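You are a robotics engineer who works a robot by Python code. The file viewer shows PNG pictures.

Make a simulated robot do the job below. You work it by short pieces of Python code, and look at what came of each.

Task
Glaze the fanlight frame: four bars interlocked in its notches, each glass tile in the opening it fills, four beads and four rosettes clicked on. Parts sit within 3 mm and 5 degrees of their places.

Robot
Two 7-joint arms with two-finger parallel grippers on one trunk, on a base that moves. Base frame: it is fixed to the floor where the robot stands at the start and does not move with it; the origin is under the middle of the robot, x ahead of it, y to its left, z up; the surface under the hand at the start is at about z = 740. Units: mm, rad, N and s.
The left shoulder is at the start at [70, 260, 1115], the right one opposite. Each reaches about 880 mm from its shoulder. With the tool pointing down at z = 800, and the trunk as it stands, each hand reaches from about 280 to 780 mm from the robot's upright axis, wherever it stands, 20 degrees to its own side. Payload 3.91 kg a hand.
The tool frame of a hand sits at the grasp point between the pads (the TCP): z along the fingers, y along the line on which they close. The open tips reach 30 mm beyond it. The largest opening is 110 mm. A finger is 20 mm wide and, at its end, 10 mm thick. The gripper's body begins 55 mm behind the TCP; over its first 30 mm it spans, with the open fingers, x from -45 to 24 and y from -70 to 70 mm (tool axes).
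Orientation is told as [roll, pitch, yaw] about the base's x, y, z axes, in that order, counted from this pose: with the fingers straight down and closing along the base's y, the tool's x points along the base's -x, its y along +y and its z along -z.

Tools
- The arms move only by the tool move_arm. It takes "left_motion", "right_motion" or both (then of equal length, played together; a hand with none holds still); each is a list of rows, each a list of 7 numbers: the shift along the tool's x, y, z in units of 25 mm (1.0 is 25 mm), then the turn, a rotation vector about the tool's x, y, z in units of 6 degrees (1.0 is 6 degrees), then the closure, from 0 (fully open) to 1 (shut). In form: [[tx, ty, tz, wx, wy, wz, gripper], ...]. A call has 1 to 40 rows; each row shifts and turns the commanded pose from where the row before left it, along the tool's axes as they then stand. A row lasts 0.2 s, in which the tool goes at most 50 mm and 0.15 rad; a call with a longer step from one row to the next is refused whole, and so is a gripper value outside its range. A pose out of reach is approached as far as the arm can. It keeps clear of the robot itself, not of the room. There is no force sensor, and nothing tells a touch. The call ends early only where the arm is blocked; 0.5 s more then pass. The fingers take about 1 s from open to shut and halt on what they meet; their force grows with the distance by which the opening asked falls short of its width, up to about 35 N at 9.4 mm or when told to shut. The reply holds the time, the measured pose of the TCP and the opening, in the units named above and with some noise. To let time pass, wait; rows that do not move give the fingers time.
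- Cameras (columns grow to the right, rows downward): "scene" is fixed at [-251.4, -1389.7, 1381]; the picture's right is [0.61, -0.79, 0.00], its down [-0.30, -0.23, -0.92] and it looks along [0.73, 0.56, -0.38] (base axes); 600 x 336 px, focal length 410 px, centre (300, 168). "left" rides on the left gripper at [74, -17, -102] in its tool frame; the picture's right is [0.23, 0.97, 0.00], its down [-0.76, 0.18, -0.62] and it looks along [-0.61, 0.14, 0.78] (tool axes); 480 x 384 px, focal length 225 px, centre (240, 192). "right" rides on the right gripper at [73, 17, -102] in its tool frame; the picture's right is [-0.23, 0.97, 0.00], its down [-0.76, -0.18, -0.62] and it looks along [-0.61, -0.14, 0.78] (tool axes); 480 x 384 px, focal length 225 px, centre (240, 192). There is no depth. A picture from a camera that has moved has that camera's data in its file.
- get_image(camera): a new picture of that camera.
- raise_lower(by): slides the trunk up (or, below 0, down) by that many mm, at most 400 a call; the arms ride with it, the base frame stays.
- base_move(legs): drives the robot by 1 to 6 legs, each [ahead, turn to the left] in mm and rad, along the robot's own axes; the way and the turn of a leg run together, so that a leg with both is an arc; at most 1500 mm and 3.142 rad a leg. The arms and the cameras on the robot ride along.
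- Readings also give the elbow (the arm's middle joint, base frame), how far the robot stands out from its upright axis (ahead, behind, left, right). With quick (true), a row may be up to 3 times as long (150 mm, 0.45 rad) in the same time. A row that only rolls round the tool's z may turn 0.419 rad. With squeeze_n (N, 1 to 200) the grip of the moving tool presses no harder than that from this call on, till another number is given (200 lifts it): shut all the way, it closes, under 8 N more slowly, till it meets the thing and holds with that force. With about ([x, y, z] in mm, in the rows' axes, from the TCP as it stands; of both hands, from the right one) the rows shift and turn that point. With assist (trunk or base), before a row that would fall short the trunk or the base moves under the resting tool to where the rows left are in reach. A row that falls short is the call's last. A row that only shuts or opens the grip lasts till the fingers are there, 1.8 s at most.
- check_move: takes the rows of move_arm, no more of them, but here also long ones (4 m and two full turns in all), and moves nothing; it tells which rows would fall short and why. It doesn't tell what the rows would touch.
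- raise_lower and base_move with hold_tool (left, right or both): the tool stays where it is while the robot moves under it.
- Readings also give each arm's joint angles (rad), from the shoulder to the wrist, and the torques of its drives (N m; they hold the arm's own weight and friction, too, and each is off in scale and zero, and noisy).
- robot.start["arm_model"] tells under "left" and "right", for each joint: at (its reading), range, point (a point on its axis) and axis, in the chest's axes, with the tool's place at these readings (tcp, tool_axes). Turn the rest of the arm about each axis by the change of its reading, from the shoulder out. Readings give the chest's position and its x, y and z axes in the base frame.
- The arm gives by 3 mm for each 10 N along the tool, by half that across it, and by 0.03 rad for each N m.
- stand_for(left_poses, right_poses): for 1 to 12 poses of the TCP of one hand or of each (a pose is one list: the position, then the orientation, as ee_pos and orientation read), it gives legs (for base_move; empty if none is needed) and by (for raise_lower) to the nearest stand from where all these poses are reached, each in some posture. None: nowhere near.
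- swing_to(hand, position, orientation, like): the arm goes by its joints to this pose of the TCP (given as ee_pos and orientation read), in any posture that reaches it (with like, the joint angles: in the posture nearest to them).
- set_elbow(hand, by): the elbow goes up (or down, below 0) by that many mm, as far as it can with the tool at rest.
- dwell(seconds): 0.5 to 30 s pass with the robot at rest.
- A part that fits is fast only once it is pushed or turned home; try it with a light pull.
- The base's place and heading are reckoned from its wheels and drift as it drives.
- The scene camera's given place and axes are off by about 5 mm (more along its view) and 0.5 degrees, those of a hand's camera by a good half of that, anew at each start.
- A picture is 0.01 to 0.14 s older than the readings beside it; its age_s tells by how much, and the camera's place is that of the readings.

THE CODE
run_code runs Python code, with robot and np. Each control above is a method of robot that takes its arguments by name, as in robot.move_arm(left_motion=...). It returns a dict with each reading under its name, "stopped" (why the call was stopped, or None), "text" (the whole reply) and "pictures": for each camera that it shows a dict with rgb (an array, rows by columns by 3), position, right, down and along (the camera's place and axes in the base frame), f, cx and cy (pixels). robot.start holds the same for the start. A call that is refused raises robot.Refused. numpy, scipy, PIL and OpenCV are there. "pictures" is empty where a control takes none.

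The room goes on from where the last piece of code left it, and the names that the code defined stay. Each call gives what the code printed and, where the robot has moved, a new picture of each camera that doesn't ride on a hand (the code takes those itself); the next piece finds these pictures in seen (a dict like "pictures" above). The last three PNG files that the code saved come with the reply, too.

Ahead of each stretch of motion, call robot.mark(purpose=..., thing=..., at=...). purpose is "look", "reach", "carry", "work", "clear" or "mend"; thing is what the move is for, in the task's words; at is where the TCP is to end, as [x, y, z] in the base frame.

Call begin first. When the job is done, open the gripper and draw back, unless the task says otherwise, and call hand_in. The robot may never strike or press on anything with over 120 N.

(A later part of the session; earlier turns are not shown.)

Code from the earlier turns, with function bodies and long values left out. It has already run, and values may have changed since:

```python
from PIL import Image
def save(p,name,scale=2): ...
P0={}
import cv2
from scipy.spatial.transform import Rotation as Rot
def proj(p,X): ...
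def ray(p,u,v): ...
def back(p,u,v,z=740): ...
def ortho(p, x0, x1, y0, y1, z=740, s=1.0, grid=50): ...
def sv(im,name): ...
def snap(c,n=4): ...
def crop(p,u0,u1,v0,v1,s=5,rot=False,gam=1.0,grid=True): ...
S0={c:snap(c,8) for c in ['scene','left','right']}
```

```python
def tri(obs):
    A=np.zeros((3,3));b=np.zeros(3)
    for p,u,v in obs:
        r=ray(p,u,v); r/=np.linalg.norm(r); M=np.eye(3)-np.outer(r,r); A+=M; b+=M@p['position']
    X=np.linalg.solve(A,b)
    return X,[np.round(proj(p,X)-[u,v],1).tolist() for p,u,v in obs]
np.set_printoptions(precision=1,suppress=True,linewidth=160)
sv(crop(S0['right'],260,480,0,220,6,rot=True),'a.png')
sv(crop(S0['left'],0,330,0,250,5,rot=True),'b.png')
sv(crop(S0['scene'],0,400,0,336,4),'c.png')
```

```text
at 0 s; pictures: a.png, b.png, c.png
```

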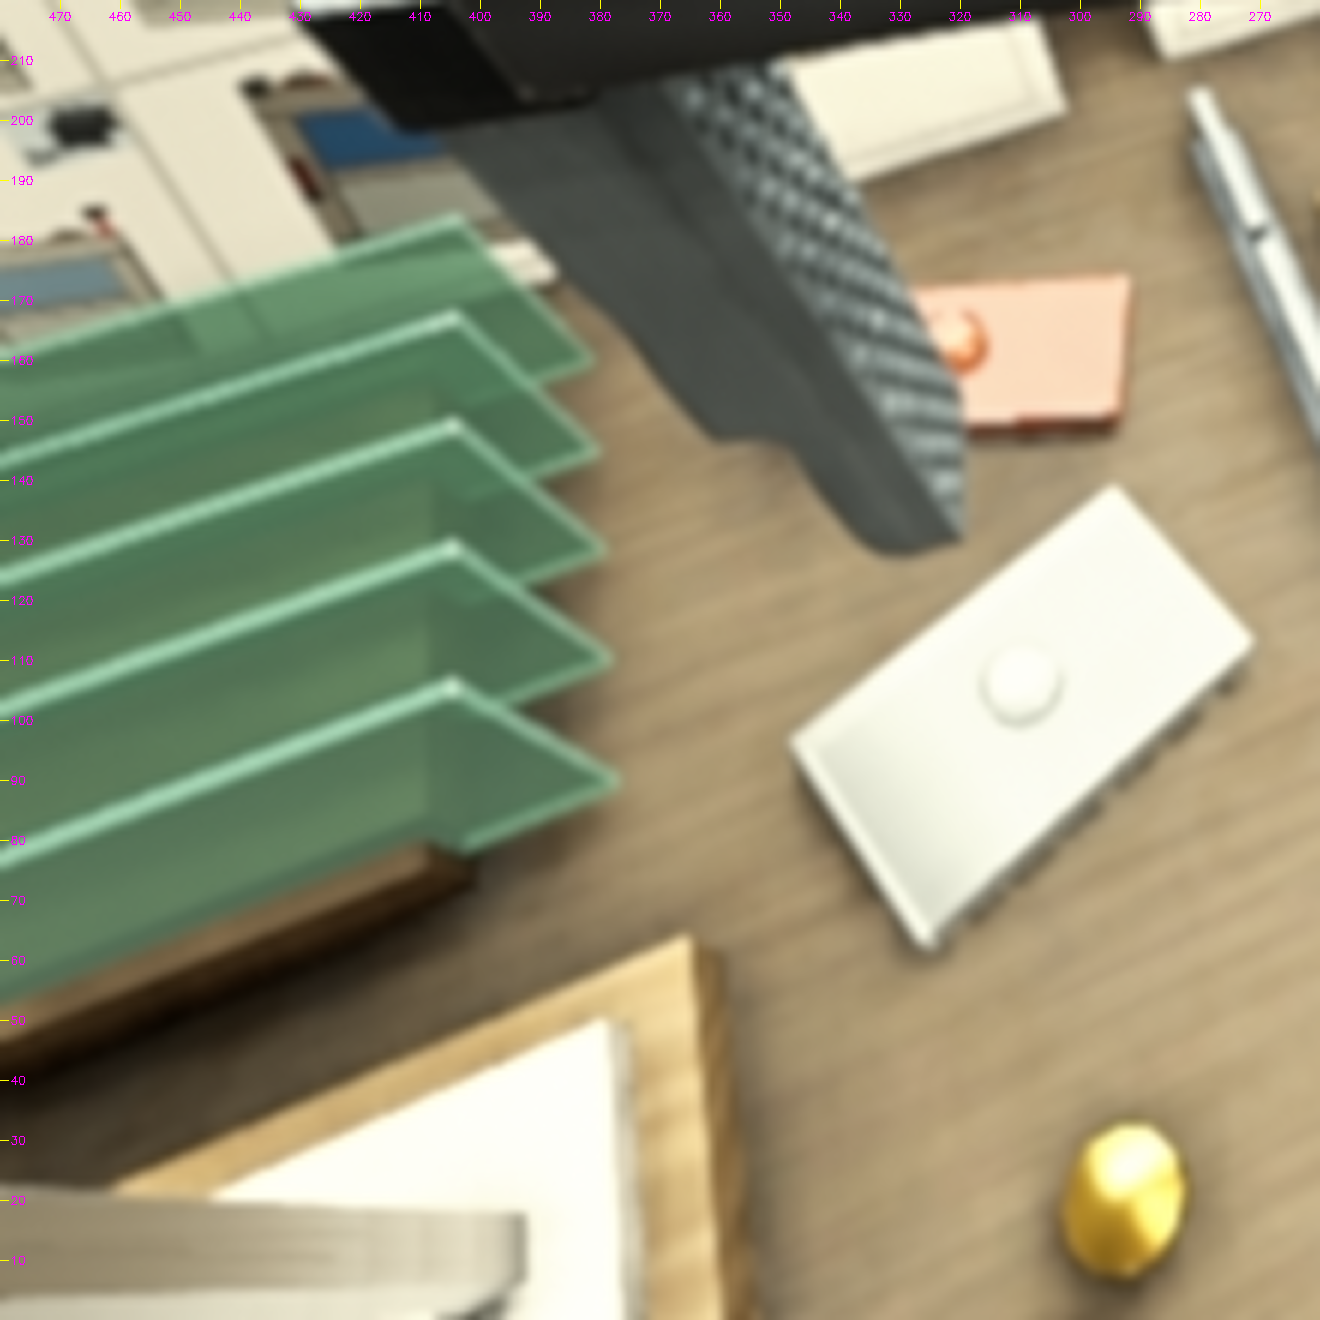

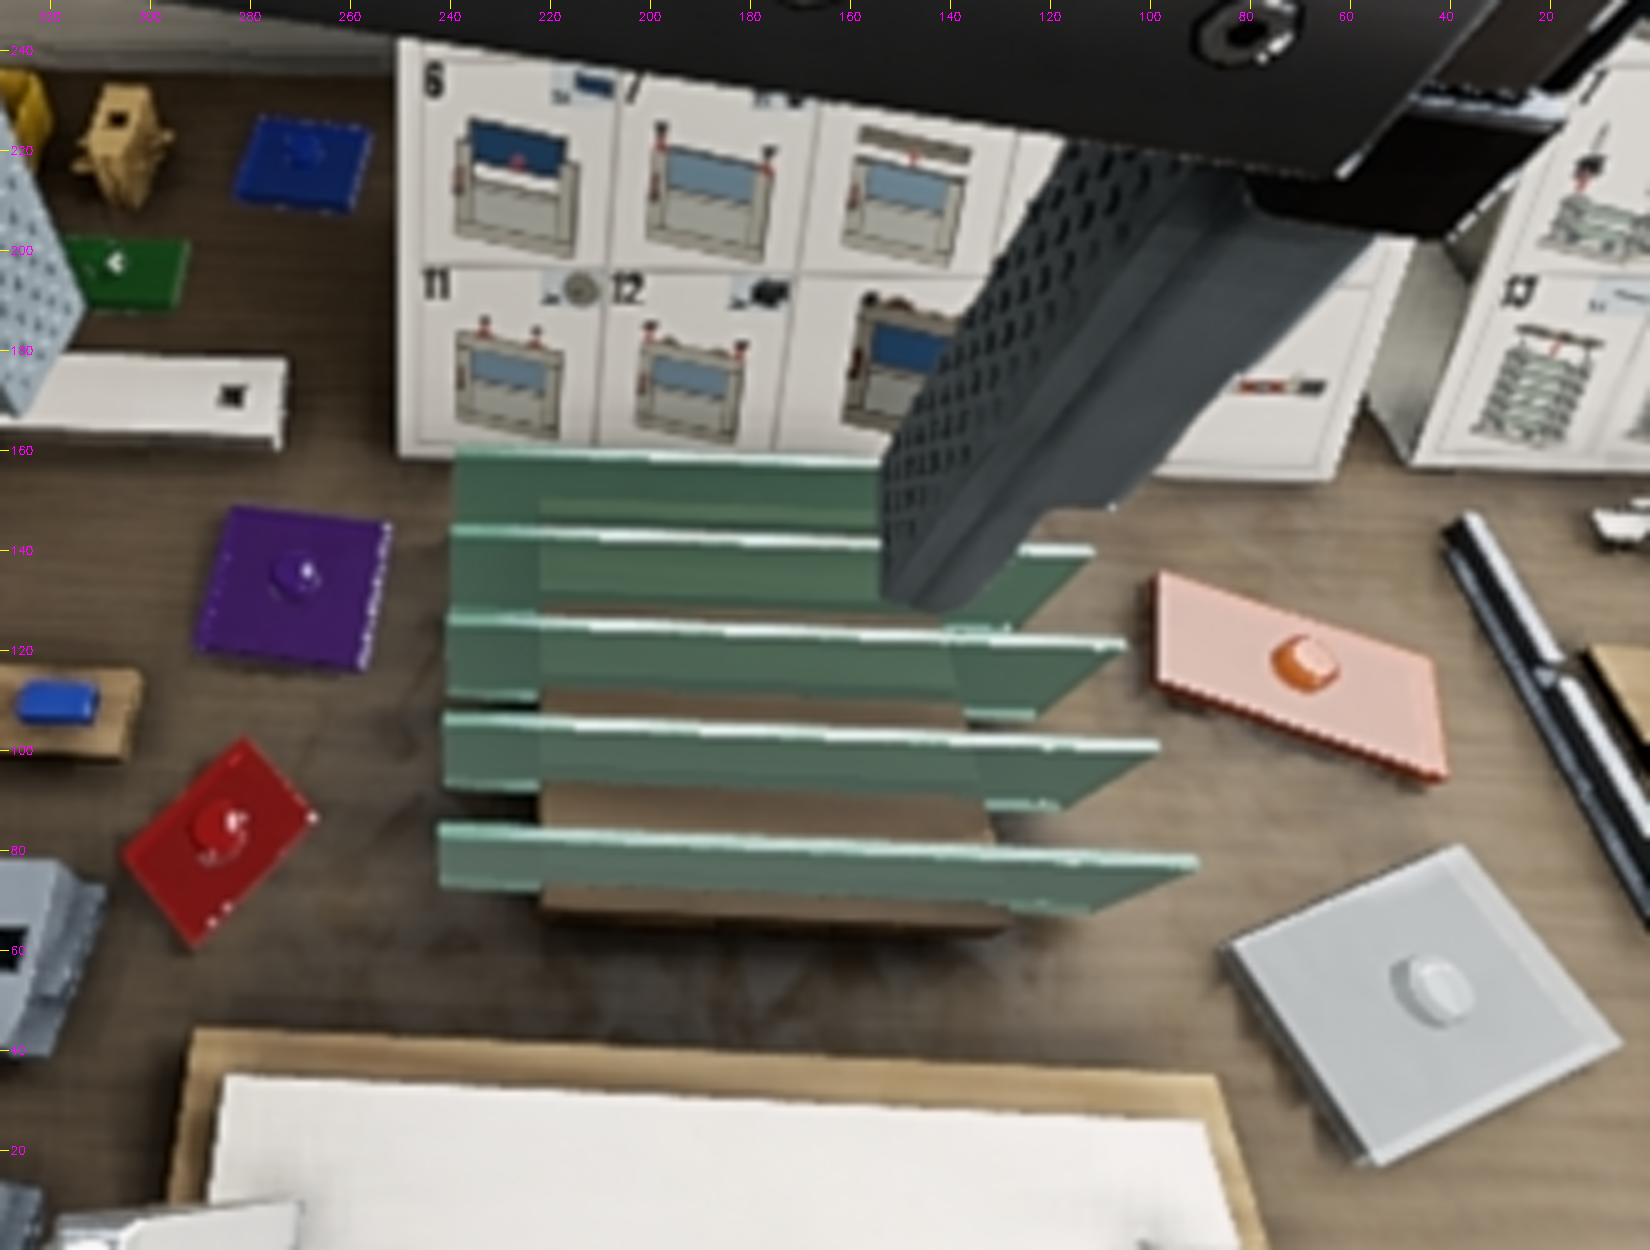

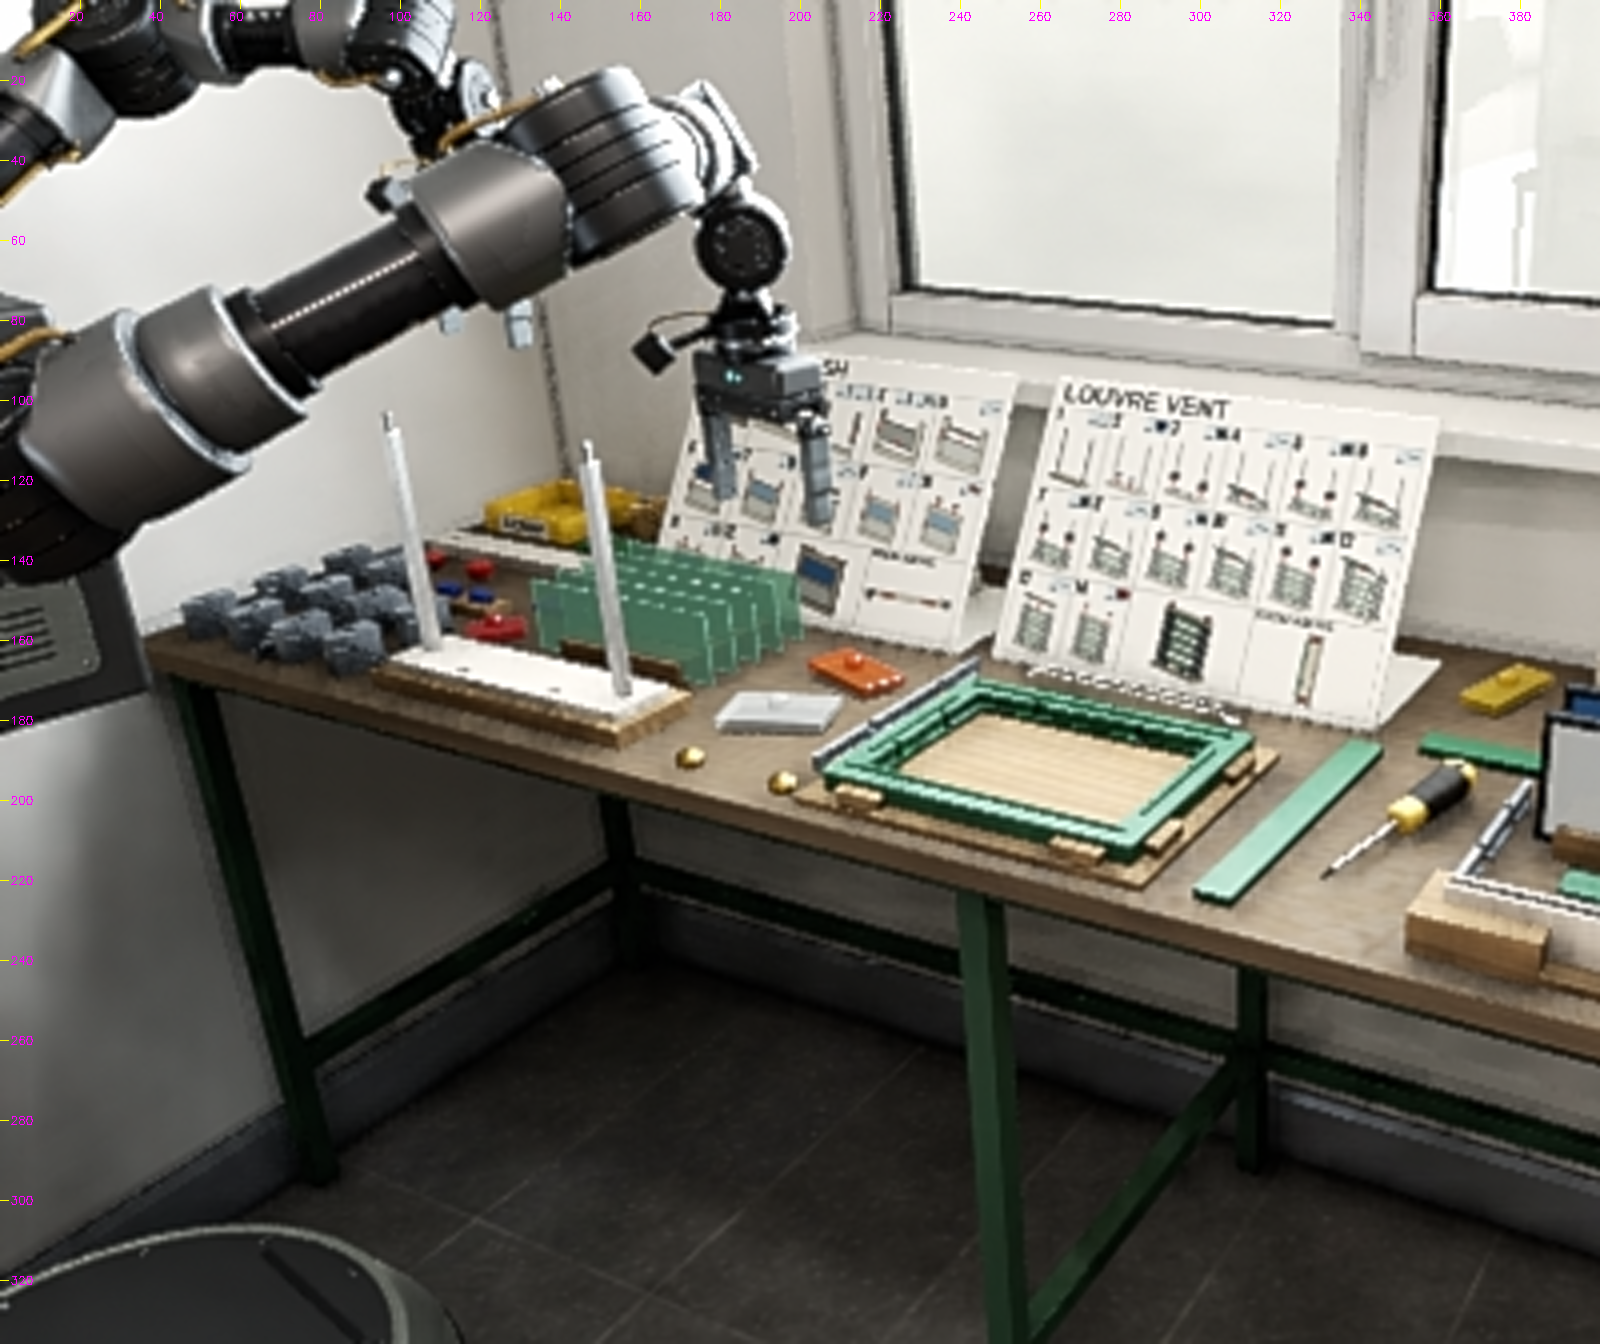

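```python
L,R,C=S0['left'],S0['right'],S0['scene']
pts={
'white near':[(L,55,17),(R,325.5,61.5),(C,179.5,180.5)],
'white right':[(L,5.5,41.5),(R,271,113.5),(C,206,181)],
'white far':[(L,38,81.5),(R,294.5,139.5),(C,211,173.5)],
'white left':[(L,84,60.5),(R,348.5,96.5),(C,184.5,173)],
'orange fr':[(L,43.5,118),(R,291.5,174.3)],
'orange nr':[(L,40.5,95),(R,293,151)],
'A far top':[(L,35.5,147.5),(R,280,205.5)],
'pane1 top r':[(L,90.5,77.5),(R,404.5,106),(C,176.5,153)],
'pane4 top r':[(L,111,139.5),(R,404.5,167.5),(C,193.5,143)],
'board corner':[(L,87,35),(R,365.5,64.3),(C,172.5,173)],
'card1 br':[(L,63.5,154),(R,302,201.5),(C,238,163)],
'card2 bl':[(L,48,157),(R,286,210),(C,248.5,164)],
'postL base':[(L,270,9),(C,108,162)],
'ros1':[(R,292.5,20),(C,172.5,189)],
'ros2':[(R,218,56.5),(C,196,195.5)],
'frame nl':[(R,187,73.5),(C,206,192.5)],
'frame nr':[(R,40,153.5),(C,283,211)],
'frame fl':[(R,249,189),(C,243.5,169.5)],
}
for k,o in pts.items(): print(k,*tri(o))
th=np.deg2rad(10.5); Rt=np.array([[np.cos(th),np.sin(th),0],[-np.sin(th),np.cos(th),0],[0,0,1]])
print('edge', [back(R,u,v,740) for u,v in [(0,145),(100,89),(200,30),(250,0)]])
print('edge scene',[back(C,u,v,740) for u,v in [(36,159),(200,204),(400,257),(600,310)]])
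print('wall line',[back(L,u,v,740) for u,v in [(480,68),(440,128),(400,190),(380,222)]])
print('rear line',[back(L,u,v,740) for u,v in [(320,236),(260,235)]],[back(C,u,v,740) for u,v in [(350,160),(490,183),(600,201)]])
```

```text
white near [ 580.8 -178.5  745.7] [[-1.7, -0.4], [0.9, 2.1], [-0.7, 0.7]]
white right [ 634.8 -265.2  748.7] [[-1.1, 0.0], [0.4, 1.4], [-0.6, 0.6]]
white far [ 689.1 -231.3  750.4] [[-1.5, -0.3], [0.9, 1.7], [-0.5, 0.8]]
white left [ 634.5 -143.3  748.9] [[-1.4, -0.2], [1.8, 0.4], [-0.0, 0.6]]
orange fr [ 762.9 -243.4  744.3] [[0.2, -0.7], [0.0, 0.7]]
orange nr [ 714.5 -236.1  742.8] [[0.3, -1.4], [0.0, 1.4]]
A far top [ 835.2 -275.3  750.1] [[0.4, -0.9], [0.0, 0.9]]
pane1 top r [637.8 -99.8 819.1] [[-1.9, 0.2], [2.5, 1.6], [-0.4, 1.0]]
pane4 top r [736.4 -80.2 824.8] [[-2.5, 0.2], [4.2, 3.1], [-0.5, 1.9]]
board corner [ 592.3 -126.7  758.5] [[-1.7, -0.3], [2.3, 0.5], [-0.1, 0.7]]
card1 br [ 842.2 -225.3  744.7] [[-0.6, -1.2], [1.2, 1.7], [0.0, 0.5]]
card2 bl [ 862.1 -263.3  742.5] [[-0.3, -0.5], [0.3, 1.9], [-0.4, 0.7]]
postL base [493.1 152.7 770.2] [[0.7, -1.0], [0.4, -0.0]]
ros1 [ 520.3 -221.9  748.8] [[-0.2, 0.3], [-0.1, 0.0]]
ros2 [ 538.6 -326.7  747.1] [[-0.3, 1.2], [-0.4, 0.1]]
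frame nl [ 546.4 -371.6  768.6] [[-0.3, 1.7], [-0.6, 0.2]]
frame nr [ 605.4 -662.7  768. ] [[-0.1, 1.1], [-0.5, 0.4]]
frame fl [ 765.4 -330.4  767.2] [[-0.4, 2.2], [-0.8, 0.8]]
edge [array([ 581.4, -748.4,  740. ]), array([ 538.4, -515.9,  740. ]), array([ 503.3, -341.3,  740. ]), array([ 488.5, -270.2,  740. ])]
edge scene [array([358.9, 507.8, 740. ]), array([ 515.6, -376.7,  740. ]), array([  641.7, -1040.1,   740. ]), array([  725.1, -1478.7,   740. ])]
wall line [array([486.4, 552.9, 740. ]), array([599.5, 569.3, 740. ]), array([765.8, 596.8, 740. ]), array([883.2, 618.1, 740. ])]
rear line [array([980.3, 474.2, 740. ]), array([1017.6,  291.5,  740. ])] [array([1169.6, -566. ,  740. ]), array([ 1286.4, -1102.7,   740. ]), array([ 1360.3, -1439.4,   740. ])]
at 0 s; pictures: none, as the robot has not moved
```

```python
from scipy.optimize import least_squares
AM=robot.start['arm_model']
R0=np.diag([-1.,1,-1])
def rpy2R(o): return Rot.from_euler('xyz',o).as_matrix()@R0
def R2rpy(Rm): return Rot.from_matrix(Rm@R0).as_euler('xyz')
def rotm(a,t):
    x,y,z=a; c,s=np.cos(t),np.sin(t); C_=1-c
    return np.array([[c+x*x*C_,x*y*C_-z*s,x*z*C_+y*s],[y*x*C_+z*s,c+y*y*C_,y*z*C_-x*s],[z*x*C_-y*s,z*y*C_+x*s,c+z*z*C_]])
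MD={h:dict(at=np.array(AM[h]['at']),pt=np.array(AM[h]['point']),ax=np.array([np.array(a)/np.linalg.norm(a) for a in AM[h]['axis']]),rg=np.array(AM[h]['range']),tcp=np.array(AM[h]['tcp']),R=np.array(AM[h]['tool_axes']).T) for h in ['left','right']}
def fk(h,q):
    m=MD[h]; Rm=np.eye(3); t=np.zeros(3); P=[];A=[]
    for i in range(7):
        P.append(Rm@m['pt'][i]+t); A.append(Rm@m['ax'][i])
        Ri=rotm(m['ax'][i],q[i]-m['at'][i]); ti=m['pt'][i]-Ri@m['pt'][i]
        t=Rm@ti+t; Rm=Rm@Ri
    return Rm@m['tcp']+t, Rm@m['R'], np.array(P), np.array(A)
def jac(h,q):
    p,Rm,P,A=fk(h,q); return p,Rm,np.vstack([np.cross(A,p-P).T,A.T])
def ik(h,p,Rm,q0,it=60):
    m=MD[h]; q=np.array(q0,float); lo,hi=m['rg'][:,0]+0.01,m['rg'][:,1]-0.01
    W=np.array([1,1,1,300,300,300.])
    for k in range(it):
        p1,R1,J=jac(h,q); e=np.r_[p-p1,Rot.from_matrix(Rm@R1.T).as_rotvec()]*W
        if np.linalg.norm(e)<0.3: return q,True
        J=J*W[:,None]; free=np.ones(7,bool)
        for _ in range(3):
            Jf=J*free; dq=Jf.T@np.linalg.solve(Jf@Jf.T+400*np.eye(6),e)
            bad=((q<=lo+1e-6)&(dq<0))|((q>=hi-1e-6)&(dq>0))
            if not bad.any(): break
            free&=~bad
        n=np.abs(dq).max(); 
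        if n>0.4: dq*=0.4/n
        q=np.clip(q+dq,lo,hi)
    return q,False
for h in MD:
    p,Rm,P,A=fk(h,MD[h]['at']); print(np.linalg.norm(np.diff(P,axis=0),axis=1))
    p,Rm,P,A=fk(h,np.zeros(7)); print(p,P,np.round(A,2).tolist(),Rm)
r=robot.check_move(left_motion=[[0,12,0,0,0,0,0],[0,0,8,0,0,0,0]]); print(r['text']); print(r.keys())
print('skirting',[Rt@back(C,u,v,0) for u,v in [(100,277),(125,261),(153,243)]])
```

```text
[ 72.4 113.4 266.7 234.1  77.5  55. ]
[  70.1  260.  -877.8] [[  69.8  187.9    0.1]
 [  69.8  260.3    0.1]
 [  69.8  260.3 -113.4]
 [ 100.9  260.2 -378.3]
 [  70.   260.2 -610.3]
 [  69.9  260.1 -687.8]
 [  70.   260.1 -742.8]] [[0.0, -1.0, 0.0], [1.0, 0.0, 0.0], [-0.0, 0.0, 1.0], [-0.0, -1.0, 0.0], [1.0, -0.0, 0.0], [-0.0, -1.0, 0.0], [-0.0, 0.0, 1.0]] [[-1. -0.  0.]
 [-0.  1. -0.]
 [-0. -0. -1.]]
[ 72.3 113.5 266.7 234.1  77.5  55. ]
[  70.  -260.  -877.9] [[  69.8 -187.7    0.1]
 [  69.8 -260.     0.1]
 [  69.9 -260.1 -113.4]
 [ 101.1 -260.  -378.3]
 [  70.1 -260.1 -610.3]
 [  70.1 -260.1 -687.9]
 [  70.1 -260.1 -742.9]] [[0.0, -1.0, 0.0], [-1.0, -0.0, -0.0], [0.0, -0.0, -1.0], [-0.0, -1.0, -0.0], [-1.0, 0.0, -0.0], [-0.0, -1.0, 0.0], [0.0, 0.0, -1.0]] [[-1.  0.  0.]
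 [ 0.  1.  0.]
 [-0.  0. -1.]]
every row is in reach
dict_keys(['stopped', 'text', 'every row is in reach', 'pictures'])
skirting [array([617.9, 450.9,   0. ]), array([781.2, 447.9,   0. ]), array([990. , 444.8,   0. ])]
at 0 s; pictures: scene
```

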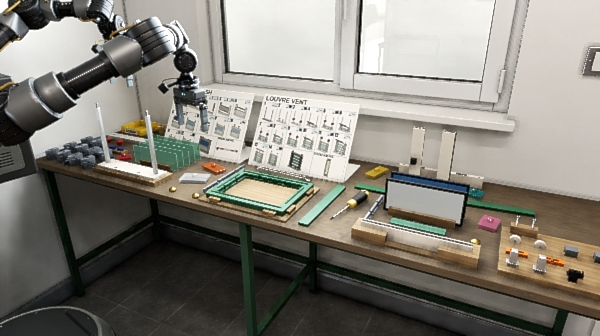

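```python
TH=np.deg2rad(10.7)
def Rz(a): return rotm((0,0,1),a)
def T2B(p): return Rz(TH)@np.asarray(p,float)
def B2T(p): return Rz(-TH)@np.asarray(p,float)
rng=np.random.default_rng(0)
SEEDS={h:[MD[h]['at']]+[np.array([a,b,c,d,e,f,0]) for a,b,c,d,e,f in [(2.2,0.5,-2,1.2,-1.4,0.5),(1.6,1.0,-1.5,1.2,-1.3,0),(1.5,1.5,-1.5,1.0,-1,0),(0.8,0.6,-0.8,1.3,-0.8,-1.2),(1,0.2,0,1,0,-1.8),(0.3,1.3,0,1,-1,-0.5),(2.5,1.5,-2.3,1.0,-1.2,0.5)]] for h in MD}
def sols(h,stand,pT,yawT,tilt=None):
    X0,Y0,hd,zc=stand
    Rb=Rz(hd); p=Rb.T@(np.asarray(pT,float)-[X0,Y0,zc]); Rm=Rb.T@(np.eye(3) if tilt is None else tilt)@Rz(yawT)@R0
    out=[]
    for s in SEEDS[h]:
        s=s.copy(); 
        # free roll first
        m=MD[h]; old=m['rg'][6].copy(); m['rg'][6]=[-9,9]
        q,ok=ik(h,p,Rm,s); m['rg'][6]=old
        if ok:
            q[6]=(q[6]+np.pi)%(2*np.pi)-np.pi
            P=fk(h,q)[2]@Rb.T+[X0,Y0,zc]
            out.append((q,P))
    return out
TG={'A':(640,-425,780),'frC':(581,-615,795),'frFR':(645,-705,795),'frNL':(520,-525,795),'red':(620,105,780),'purple':(721,90,780),'green':(888,208,780),'blue':(965,118,780),'D':(550,282,780),'E':(620,420,780)}
import time
t0=time.time()
for stand in [(150,-250,-45,1115),(150,-250,-45,1000),(180,-220,-45,1050),(180,-220,-55,1050),(180,-220,-35,1050)]:
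    st=(stand[0],stand[1],np.deg2rad(stand[2]),stand[3]); print(stand)
    for k,p in TG.items():
        s=sols('left',st,p,0)
        print('  ',k,len(s),[ (np.round(q,1).tolist(),np.round(P[3]).tolist()) for q,P in s[:1]])
print(time.time()-t0)
```

```text
(150, -250, -45, 1115)
   A 6 [([1.6, 0.5, -2.0, 1.9, -1.2, -0.1, -2.6], [744.0, -232.0, 1128.0])]
   frC 6 [([1.6, 0.0, -1.9, 1.3, -1.2, 0.2, -2.6], [638.0, -396.0, 1132.0])]
   frFR 2 [([1.0, -0.3, -0.2, 0.8, -0.1, -1.8, 1.2], [521.0, -423.0, 941.0])]
   frNL 6 [([1.6, 0.2, -1.9, 1.8, -1.3, -0.0, -2.3], [672.0, -362.0, 1133.0])]
   red 4 [([1.5, 2.2, -1.9, 2.3, -1.3, -0.2, 2.3], [458.0, 257.0, 1117.0])]
   purple 5 [([1.7, 2.0, -1.9, 2.0, -1.4, -0.1, 2.3], [538.0, 230.0, 1082.0])]
   green 8 [([2.0, 1.6, -2.4, 0.8, -1.3, 0.3, 1.6], [666.0, 138.0, 1099.0])]
   blue 8 [([1.7, 1.3, -2.6, 0.6, -1.0, 0.7, 1.9], [729.0, 41.0, 1107.0])]
   D 4 [([1.4, 2.5, -2.0, 1.8, -1.0, 0.0, 1.6], [347.0, 260.0, 1163.0])]
   E 5 [([1.5, 2.2, -2.0, 1.0, -1.1, 0.3, 1.2], [460.0, 257.0, 1122.0])]
(150, -250, -45, 1000)
   A 6 [([1.9, 0.6, -1.9, 2.0, -1.3, 0.2, -2.5], [738.0, -214.0, 1091.0])]
   frC 6 [([1.8, 0.0, -1.9, 1.4, -1.4, 0.3, -2.6], [635.0, -384.0, 1095.0])]
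   frFR 0 []
   frNL 6 [([1.9, 0.2, -1.7, 1.9, -1.4, 0.2, -2.2], [669.0, -344.0, 1101.0])]
   red 3 [([1.3, 2.3, -1.3, 2.4, -1.4, 0.1, 2.5], [438.0, 253.0, 1074.0])]
   purple 3 [([1.2, 2.1, -1.2, 2.1, -1.5, 0.1, 2.4], [530.0, 228.0, 1069.0])]
   green 6 [([0.2, 1.8, -0.6, 0.8, -1.5, 0.3, 1.6], [658.0, 141.0, 1057.0])]
   blue 1 [([1.4, 1.3, 0.1, 0.0, -1.4, -1.5, 0.9], [717.0, 66.0, 1010.0])]
   D 0 []
   E 3 [([1.3, 2.3, -1.6, 1.0, -1.5, 0.3, 1.1], [449.0, 254.0, 1060.0])]
(180, -220, -45, 1050)
   A 6 [([1.8, 0.5, -1.9, 2.0, -1.3, 0.1, -2.4], [759.0, -232.0, 1108.0])]
   frC 6 [([1.8, -0.1, -1.9, 1.2, -1.3, 0.3, -2.6], [636.0, -387.0, 1109.0])]
   frFR 2 [([1.1, -0.4, -0.3, 0.7, 0.3, -1.9, 1.0], [535.0, -422.0, 924.0])]
   frNL 6 [([1.8, 0.1, -1.8, 1.8, -1.3, 0.1, -2.2], [674.0, -354.0, 1114.0])]
   red 4 [([1.2, 2.3, -1.6, 2.5, -1.3, -0.1, 2.6], [485.0, 281.0, 1120.0])]
   purple 5 [([1.4, 2.0, -1.5, 2.2, -1.5, 0.0, 2.5], [564.0, 262.0, 1075.0])]
   green 5 [([1.2, 1.8, -1.4, 1.2, -1.5, 0.1, 1.8], [653.0, 208.0, 1070.0])]
   blue 6 [([2.3, 1.4, -2.6, 0.9, -1.4, 0.3, 1.9], [729.0, 124.0, 1079.0])]
   D 3 [([0.8, 2.6, -2.0, 2.1, -0.5, 0.1, 1.8], [415.0, 245.0, 1238.0])]
   E 3 [([1.4, 2.4, -1.7, 1.3, -1.4, 0.2, 1.2], [424.0, 293.0, 1083.0])]
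(180, -220, -55, 1050)
   A 6 [([1.8, 0.7, -1.9, 2.2, -1.3, 0.0, -2.3], [788.0, -252.0, 1105.0])]
   frC 6 [([1.8, 0.2, -1.9, 1.5, -1.3, 0.2, -2.4], [683.0, -407.0, 1112.0])]
   frFR 6 [([1.7, -0.1, -2.1, 0.7, -1.3, 0.5, -2.9], [602.0, -466.0, 1091.0])]
   frNL 6 [([1.8, 0.3, -1.8, 2.0, -1.3, 0.1, -2.0], [703.0, -387.0, 1114.0])]
   red 3 [([1.1, 2.6, -1.8, 2.4, -1.0, -0.1, 2.3], [471.0, 227.0, 1180.0])]
   purple 4 [([1.5, 2.3, -1.6, 2.2, -1.4, 0.0, 2.4], [540.0, 236.0, 1075.0])]
   green 4 [([1.4, 2.0, -1.6, 1.1, -1.5, 0.1, 1.6], [655.0, 180.0, 1069.0])]
   blue 5 [([1.2, 1.7, -1.4, 0.9, -1.5, 0.2, 1.7], [730.0, 109.0, 1067.0])]
   D 4 [([0.7, 2.6, -2.4, 2.0, -0.1, 0.3, 1.8], [493.0, 183.0, 1259.0])]
   E 3 [([1.4, 2.5, -1.8, 1.0, -1.4, 0.3, 1.0], [458.0, 249.0, 1085.0])]
(180, -220, -35, 1050)
   A 6 [([1.8, 0.2, -1.9, 1.8, -1.3, 0.1, -2.6], [723.0, -213.0, 1109.0])]
   frC 6 [([1.8, -0.4, -2.0, 0.9, -1.3, 0.4, -2.8], [570.0, -375.0, 1100.0])]
   frFR 0 []
   frNL 6 [([1.8, -0.1, -1.8, 1.6, -1.3, 0.2, -2.4], [636.0, -325.0, 1115.0])]
   red 3 [([0.7, 2.0, -1.1, 2.5, -1.1, -0.1, 2.7], [527.0, 289.0, 1158.0])]
   purple 4 [([1.1, 1.7, -1.2, 2.2, -1.5, 0.0, 2.6], [583.0, 277.0, 1074.0])]
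   green 6 [([2.3, 1.4, -2.6, 1.1, -1.4, 0.2, 1.8], [654.0, 221.0, 1077.0])]
   blue 5 [([1.9, 1.1, -2.4, 0.9, -1.3, 0.4, 1.9], [726.0, 118.0, 1090.0])]
   D 4 [([1.4, 2.4, -1.6, 2.2, -1.4, 0.0, 1.9], [324.0, 325.0, 1092.0])]
   E 3 [([1.4, 2.2, -1.6, 1.4, -1.4, 0.1, 1.4], [404.0, 331.0, 1080.0])]
5.458133697509766
at 0 s; pictures: none, as the robot has not moved
```

```python
def ik_fix(h,p,Rm,q0,j5):
    m=MD[h]; old=m['rg'].copy(); m['rg'][6]=[-9,9]; m['rg'][4]=[j5-0.0101,j5+0.0101]
    q0=np.array(q0,float); q0[4]=j5
    q,ok=ik(h,p,Rm,q0); m['rg'][:]=old
    q[6]=(q[6]+np.pi)%(2*np.pi)-np.pi
    return q,ok
def segdist(a,b,x):
    t=np.clip((x-a)@(b-a)/((b-a)@(b-a)),0,1); return np.linalg.norm(a+t*(b-a)-x)
POSTS=[np.array([513,61,z]) for z in (1010,960,910)]+[np.array([516,-191,z]) for z in (1010,960,910)]
def clearance(P):
    c=1e9
    for (i,j,r) in [(1,3,65),(3,4,60),(4,6,50)]:
        for x in POSTS: c=min(c,segdist(P[i],P[j],x)-r-8)
    return c,460-max(P[3][1]+75,P[4][1]+55,P[5][1]+50)
def pref(h,stand,pT,yawT=0,tilt=None,Rm=None):
    X0,Y0,hd,zc=stand
    Rb=Rz(hd); p=Rb.T@(np.asarray(pT,float)-[X0,Y0,zc]); Rm=Rb.T@((np.eye(3) if tilt is None else tilt)@Rz(yawT)@R0 if Rm is None else Rm)
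    for j5 in (-1.45,-1.3,-1.1,-0.9,-0.6):
        for s in ([1.7,1.0,-1.8,1.4,-1.4,0.2,0],[1.4,2.1,-1.6,1.5,-1.4,0.2,0],[1.8,0.1,-1.9,1.2,-1.4,0.3,0]):
            q,ok=ik_fix(h,p,Rm,s,j5)
            if ok: return q,fk(h,q)[2]@Rb.T+[X0,Y0,zc]
    return None,None
TG['E']=(700,428,780)
def rep(stand,TG,h='left'):
    st=(stand[0],stand[1],np.deg2rad(stand[2]),stand[3]); print(stand)
    for k,p in TG.items():
        q,P=pref(h,st,p,0,tilt=rotm((1,0,0),np.deg2rad(28)) if k=='E' else None)
        print('  ',k,None if q is None else (np.round(q,2).tolist(),np.round(P[3]).tolist(),np.round(clearance(P)).tolist()))
for s in [(150,-260,-47,1170),(130,-250,-50,1170),(165,-280,-42,1170)]: rep(s,TG)
```

```text
(150, -260, -47, 1170)
   A ([1.29, 0.65, -1.6, 1.89, -1.45, -0.28, -2.66], [746.0, -221.0, 1080.0], [52.0, 606.0])
   frC ([1.37, 0.12, -1.61, 1.25, -1.45, -0.17, -2.77], [652.0, -395.0, 1094.0], [67.0, 780.0])
   frFR ([1.53, -0.26, -2.52, 0.57, -0.9, 0.72, -2.78], [549.0, -475.0, 1131.0], [101.0, 860.0])
   frNL ([1.38, 0.24, -1.69, 1.8, -1.45, -0.22, -2.33], [682.0, -361.0, 1095.0], [61.0, 746.0])
   red ([1.87, 2.39, -2.05, 2.1, -1.45, -0.32, 2.14], [428.0, 233.0, 1080.0], [54.0, 152.0])
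   purple ([2.0, 2.14, -2.12, 1.83, -1.45, -0.26, 2.12], [524.0, 209.0, 1080.0], [38.0, 176.0])
   green ([-0.52, 1.64, -0.58, 0.89, -0.6, 0.65, 2.06], [683.0, 105.0, 1165.0], [100.0, 202.0])
   blue ([1.23, 1.24, -2.24, 0.42, -0.9, 0.79, 1.9], [734.0, 8.0, 1103.0], [100.0, 292.0])
   D ([1.44, 2.51, -2.16, 1.71, -0.9, 0.02, 1.56], [368.0, 245.0, 1191.0], [140.0, 125.0])
   E ([1.94, 2.24, -2.0, 0.95, -1.1, -0.55, 1.06], [486.0, 222.0, 1081.0], [52.0, 66.0])
(130, -250, -50, 1170)
   A ([1.27, 0.72, -1.56, 1.86, -1.45, -0.27, -2.71], [735.0, -215.0, 1080.0], [49.0, 600.0])
   frC ([1.37, 0.19, -1.59, 1.23, -1.45, -0.17, -2.81], [643.0, -393.0, 1094.0], [68.0, 778.0])
   frFR ([1.51, -0.21, -2.55, 0.51, -0.9, 0.76, -2.82], [536.0, -476.0, 1124.0], [106.0, 861.0])
   frNL ([1.37, 0.32, -1.67, 1.79, -1.45, -0.22, -2.37], [675.0, -355.0, 1095.0], [61.0, 740.0])
   red ([1.87, 2.41, -2.03, 2.06, -1.45, -0.31, 2.13], [426.0, 229.0, 1080.0], [52.0, 156.0])
   purple ([1.99, 2.16, -2.09, 1.77, -1.45, -0.26, 2.1], [520.0, 203.0, 1080.0], [38.0, 182.0])
   green ([0.34, 1.52, -1.24, 0.61, -0.9, 0.66, 1.76], [679.0, 86.0, 1126.0], [81.0, 202.0])
   blue ([1.24, 1.27, -2.48, 0.44, -0.6, 0.94, 2.19], [721.0, 3.0, 1104.0], [100.0, 292.0])
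   D ([1.44, 2.53, -2.16, 1.68, -0.9, 0.04, 1.57], [368.0, 243.0, 1190.0], [148.0, 126.0])
   E ([1.98, 2.26, -1.95, 0.87, -1.1, -0.58, 0.99], [486.0, 214.0, 1074.0], [47.0, 65.0])
(165, -280, -42, 1170)
   A ([1.31, 0.56, -1.63, 1.9, -1.45, -0.28, -2.64], [749.0, -222.0, 1080.0], [53.0, 607.0])
   frC ([1.37, 0.03, -1.63, 1.25, -1.45, -0.17, -2.76], [654.0, -396.0, 1094.0], [66.0, 781.0])
   frFR ([1.54, -0.35, -2.52, 0.58, -0.9, 0.71, -2.78], [553.0, -475.0, 1133.0], [100.0, 860.0])
   frNL ([1.38, 0.15, -1.71, 1.81, -1.45, -0.22, -2.32], [684.0, -363.0, 1095.0], [61.0, 748.0])
   red ([1.9, 2.31, -2.09, 2.11, -1.45, -0.33, 2.14], [429.0, 234.0, 1080.0], [54.0, 151.0])
   purple ([2.06, 2.07, -2.2, 1.84, -1.45, -0.27, 2.13], [525.0, 210.0, 1080.0], [38.0, 175.0])
   green ([0.76, 1.47, -1.38, 0.66, -1.1, 0.42, 1.59], [679.0, 109.0, 1124.0], [77.0, 202.0])
   blue ([1.34, 1.18, -2.31, 0.48, -0.9, 0.75, 1.91], [735.0, 16.0, 1112.0], [104.0, 292.0])
   D ([1.73, 2.55, -1.94, 1.65, -1.3, -0.15, 1.41], [331.0, 237.0, 1113.0], [128.0, 111.0])
   E ([1.97, 2.17, -2.06, 0.97, -1.1, -0.54, 1.08], [486.0, 224.0, 1082.0], [52.0, 66.0])
at 0 s; pictures: none, as the robot has not moved
```

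```python
ST=dict(robot.start)
def upd(r):
    global ST
    for k,v in r.items():
        if k not in('pictures',): ST[k]=v
    if r.get('stopped'): print('STOPPED:',r['stopped'])
    return r
def pose(h='left'): return np.array(ST[h+'_ee_pos'],float), rpy2R(ST[h+'_orientation'])
def show(h='left'):
    p,Rm=pose(h); print(h,'t',ST['time'],'T',B2T(p),'rpyT',np.round(np.rad2deg(R2rpy(Rz(-TH)@Rm)),2).tolist(),'w',ST[h+'_width'],'q',ST[h+'_joint angles'],'elbT',B2T(ST[h+'_elbow']),'chest z',ST['chest position'][2])
robot.mark(purpose='reach',thing='first long bar',at=T2B([640,-425,790]).tolist())
upd(robot.raise_lower(by=55))
r=upd(robot.base_move(legs=[[0,-1.014],[307,0.363]])); print(r['text'])
show(); show('right')
V1={c:snap(c,4) for c in ['left','right']}
sv(crop(V1['left'],0,480,0,270,3,rot=True),'a.png')
sv(crop(V1['right'],0,480,0,270,2,rot=True),'b.png')
```

```text
time: 6.6
left_ee_pos: [747.8, -454.9, 1153.9]
left_orientation: [0.0, 0.0, -0.627]
left_width: 110.0
left_joint angles: [2.246, 0.086, -2.066, 1.199, -1.464, 0.773, 2.553]
left_joint torques: [24.48, 2.55, 4.96, -2.77, -0.16, 0.09, 0.03]
left_elbow: [662.8, -222.3, 1396.0]
right_ee_pos: [488.8, -795.4, 1062.6]
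right_orientation: [0.001, 0.0, -0.628]
right_width: 110.0
right_joint angles: [2.107, 0.545, -2.012, 1.501, -1.464, 0.461, 2.45]
right_joint torques: [23.5, -2.08, 5.62, -3.89, 0.02, -0.25, 0.12]
right_elbow: [249.7, -778.3, 1331.0]
trunk travel left (down, up): [-680.0, 260.0]
robot x, y, heading: [205.3, -216.5, -0.627]
stands out: [634.0, 284.0, 345.0, 515.0]
chest position: [203.2, -215.7, 1169.6]
chest axes: [[0.81, -0.5865, 0.0005], [0.5865, 0.81, 0.0004], [-0.0006, 0.0, 1.0]]
left t 6.6 T [ 650.3 -585.8 1153.9] rpyT [0.0, 0.0, -46.62] w 110.0 q [2.246, 0.086, -2.066, 1.199, -1.464, 0.773, 2.553] elbT [ 610.  -341.5 1396. ] chest z 1169.6
right t 6.6 T [ 332.6 -872.3 1062.6] rpyT [0.06, 0.0, -46.68] w 110.0 q [2.107, 0.545, -2.012, 1.501, -1.464, 0.461, 2.45] elbT [ 100.9 -811.1 1331. ] chest z 1169.6
at 7 s; pictures: scene, a.png, b.png
```

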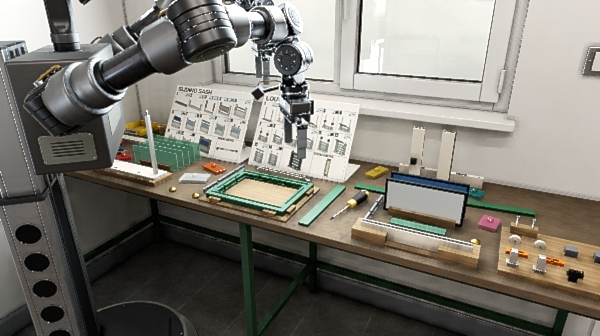

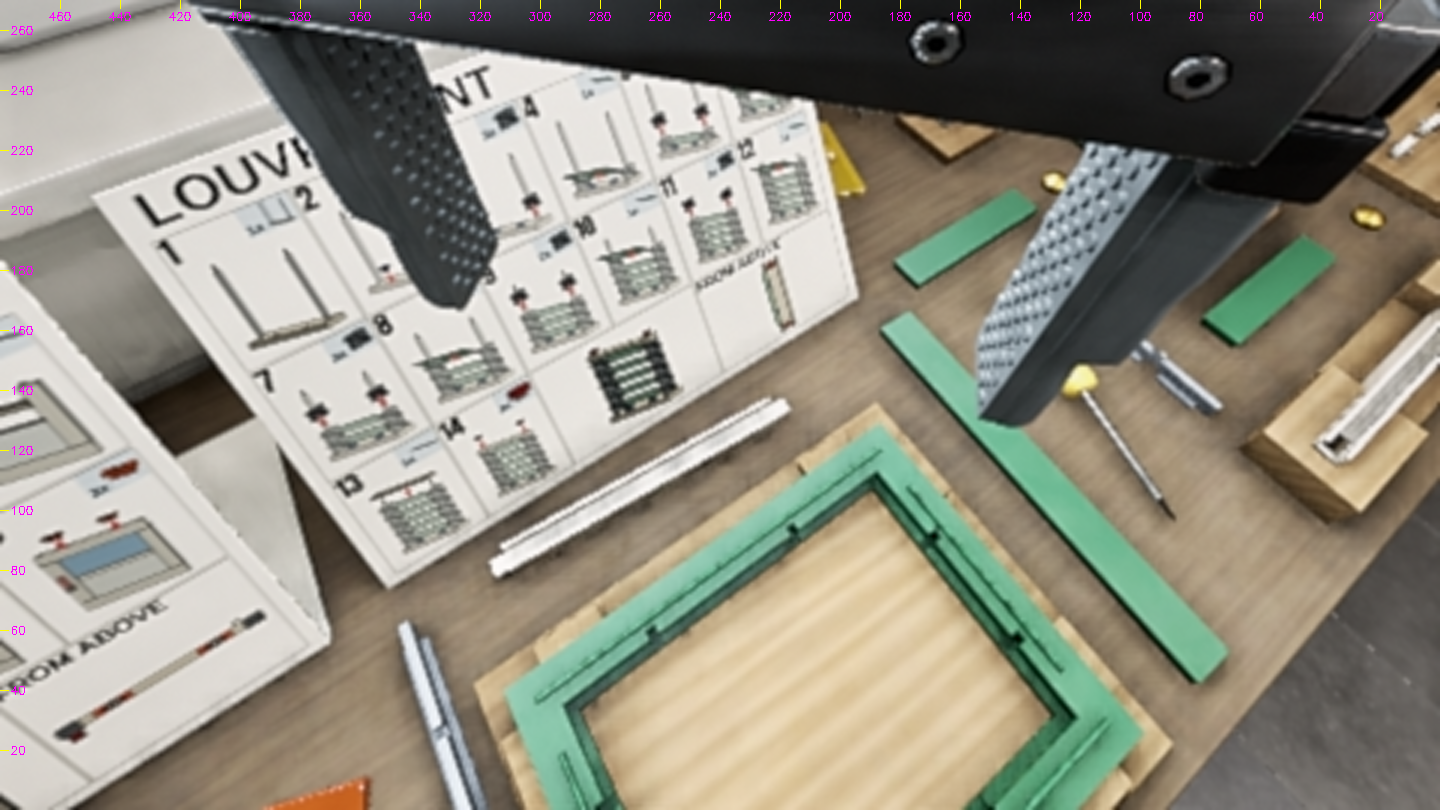

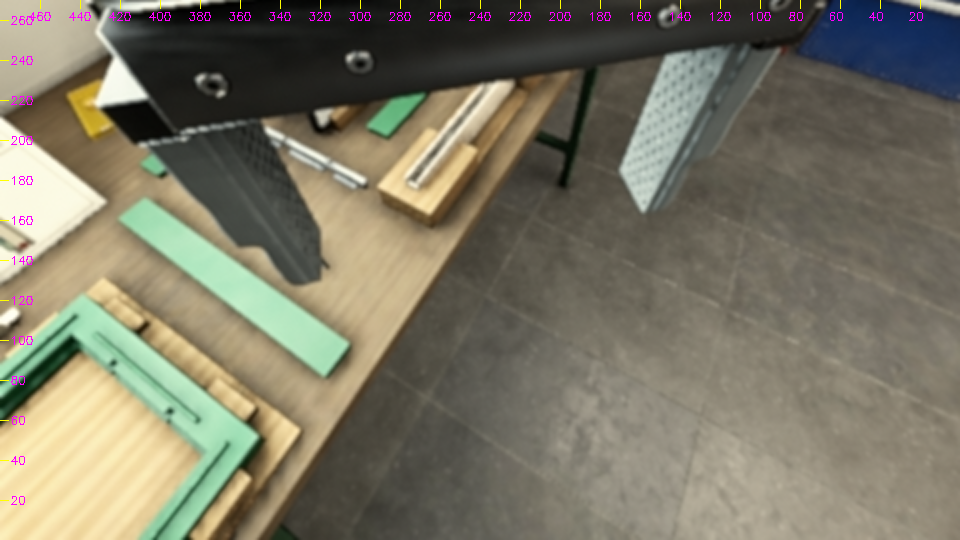

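```python
def toT(p):
    q=dict(p); M=Rz(-TH)
    for k in ['position','right','down','along']: q[k]=M@np.asarray(p[k],float)
    return q
def orthoT(p,x0,x1,y0,y1,z=740,s=3,grid=20,gam=1.0):
    q=toT(p); q['rgb']=255*(np.clip(np.asarray(p['rgb'],float),0,255)/255)**gam
    return ortho(q,x0,x1,y0,y1,z,s,grid)
sv(crop(V1['left'],200,360,0,150,9,rot=True,gam=1.5),'a.png')
sv(orthoT(V1['left'],460,840,-900,-380,z=768,s=3),'b.png')
sv(orthoT(S0['right'],440,840,-900,-380,z=768,s=3),'c.png')
```

```text
at 7 s; pictures: a.png, b.png, c.png
```

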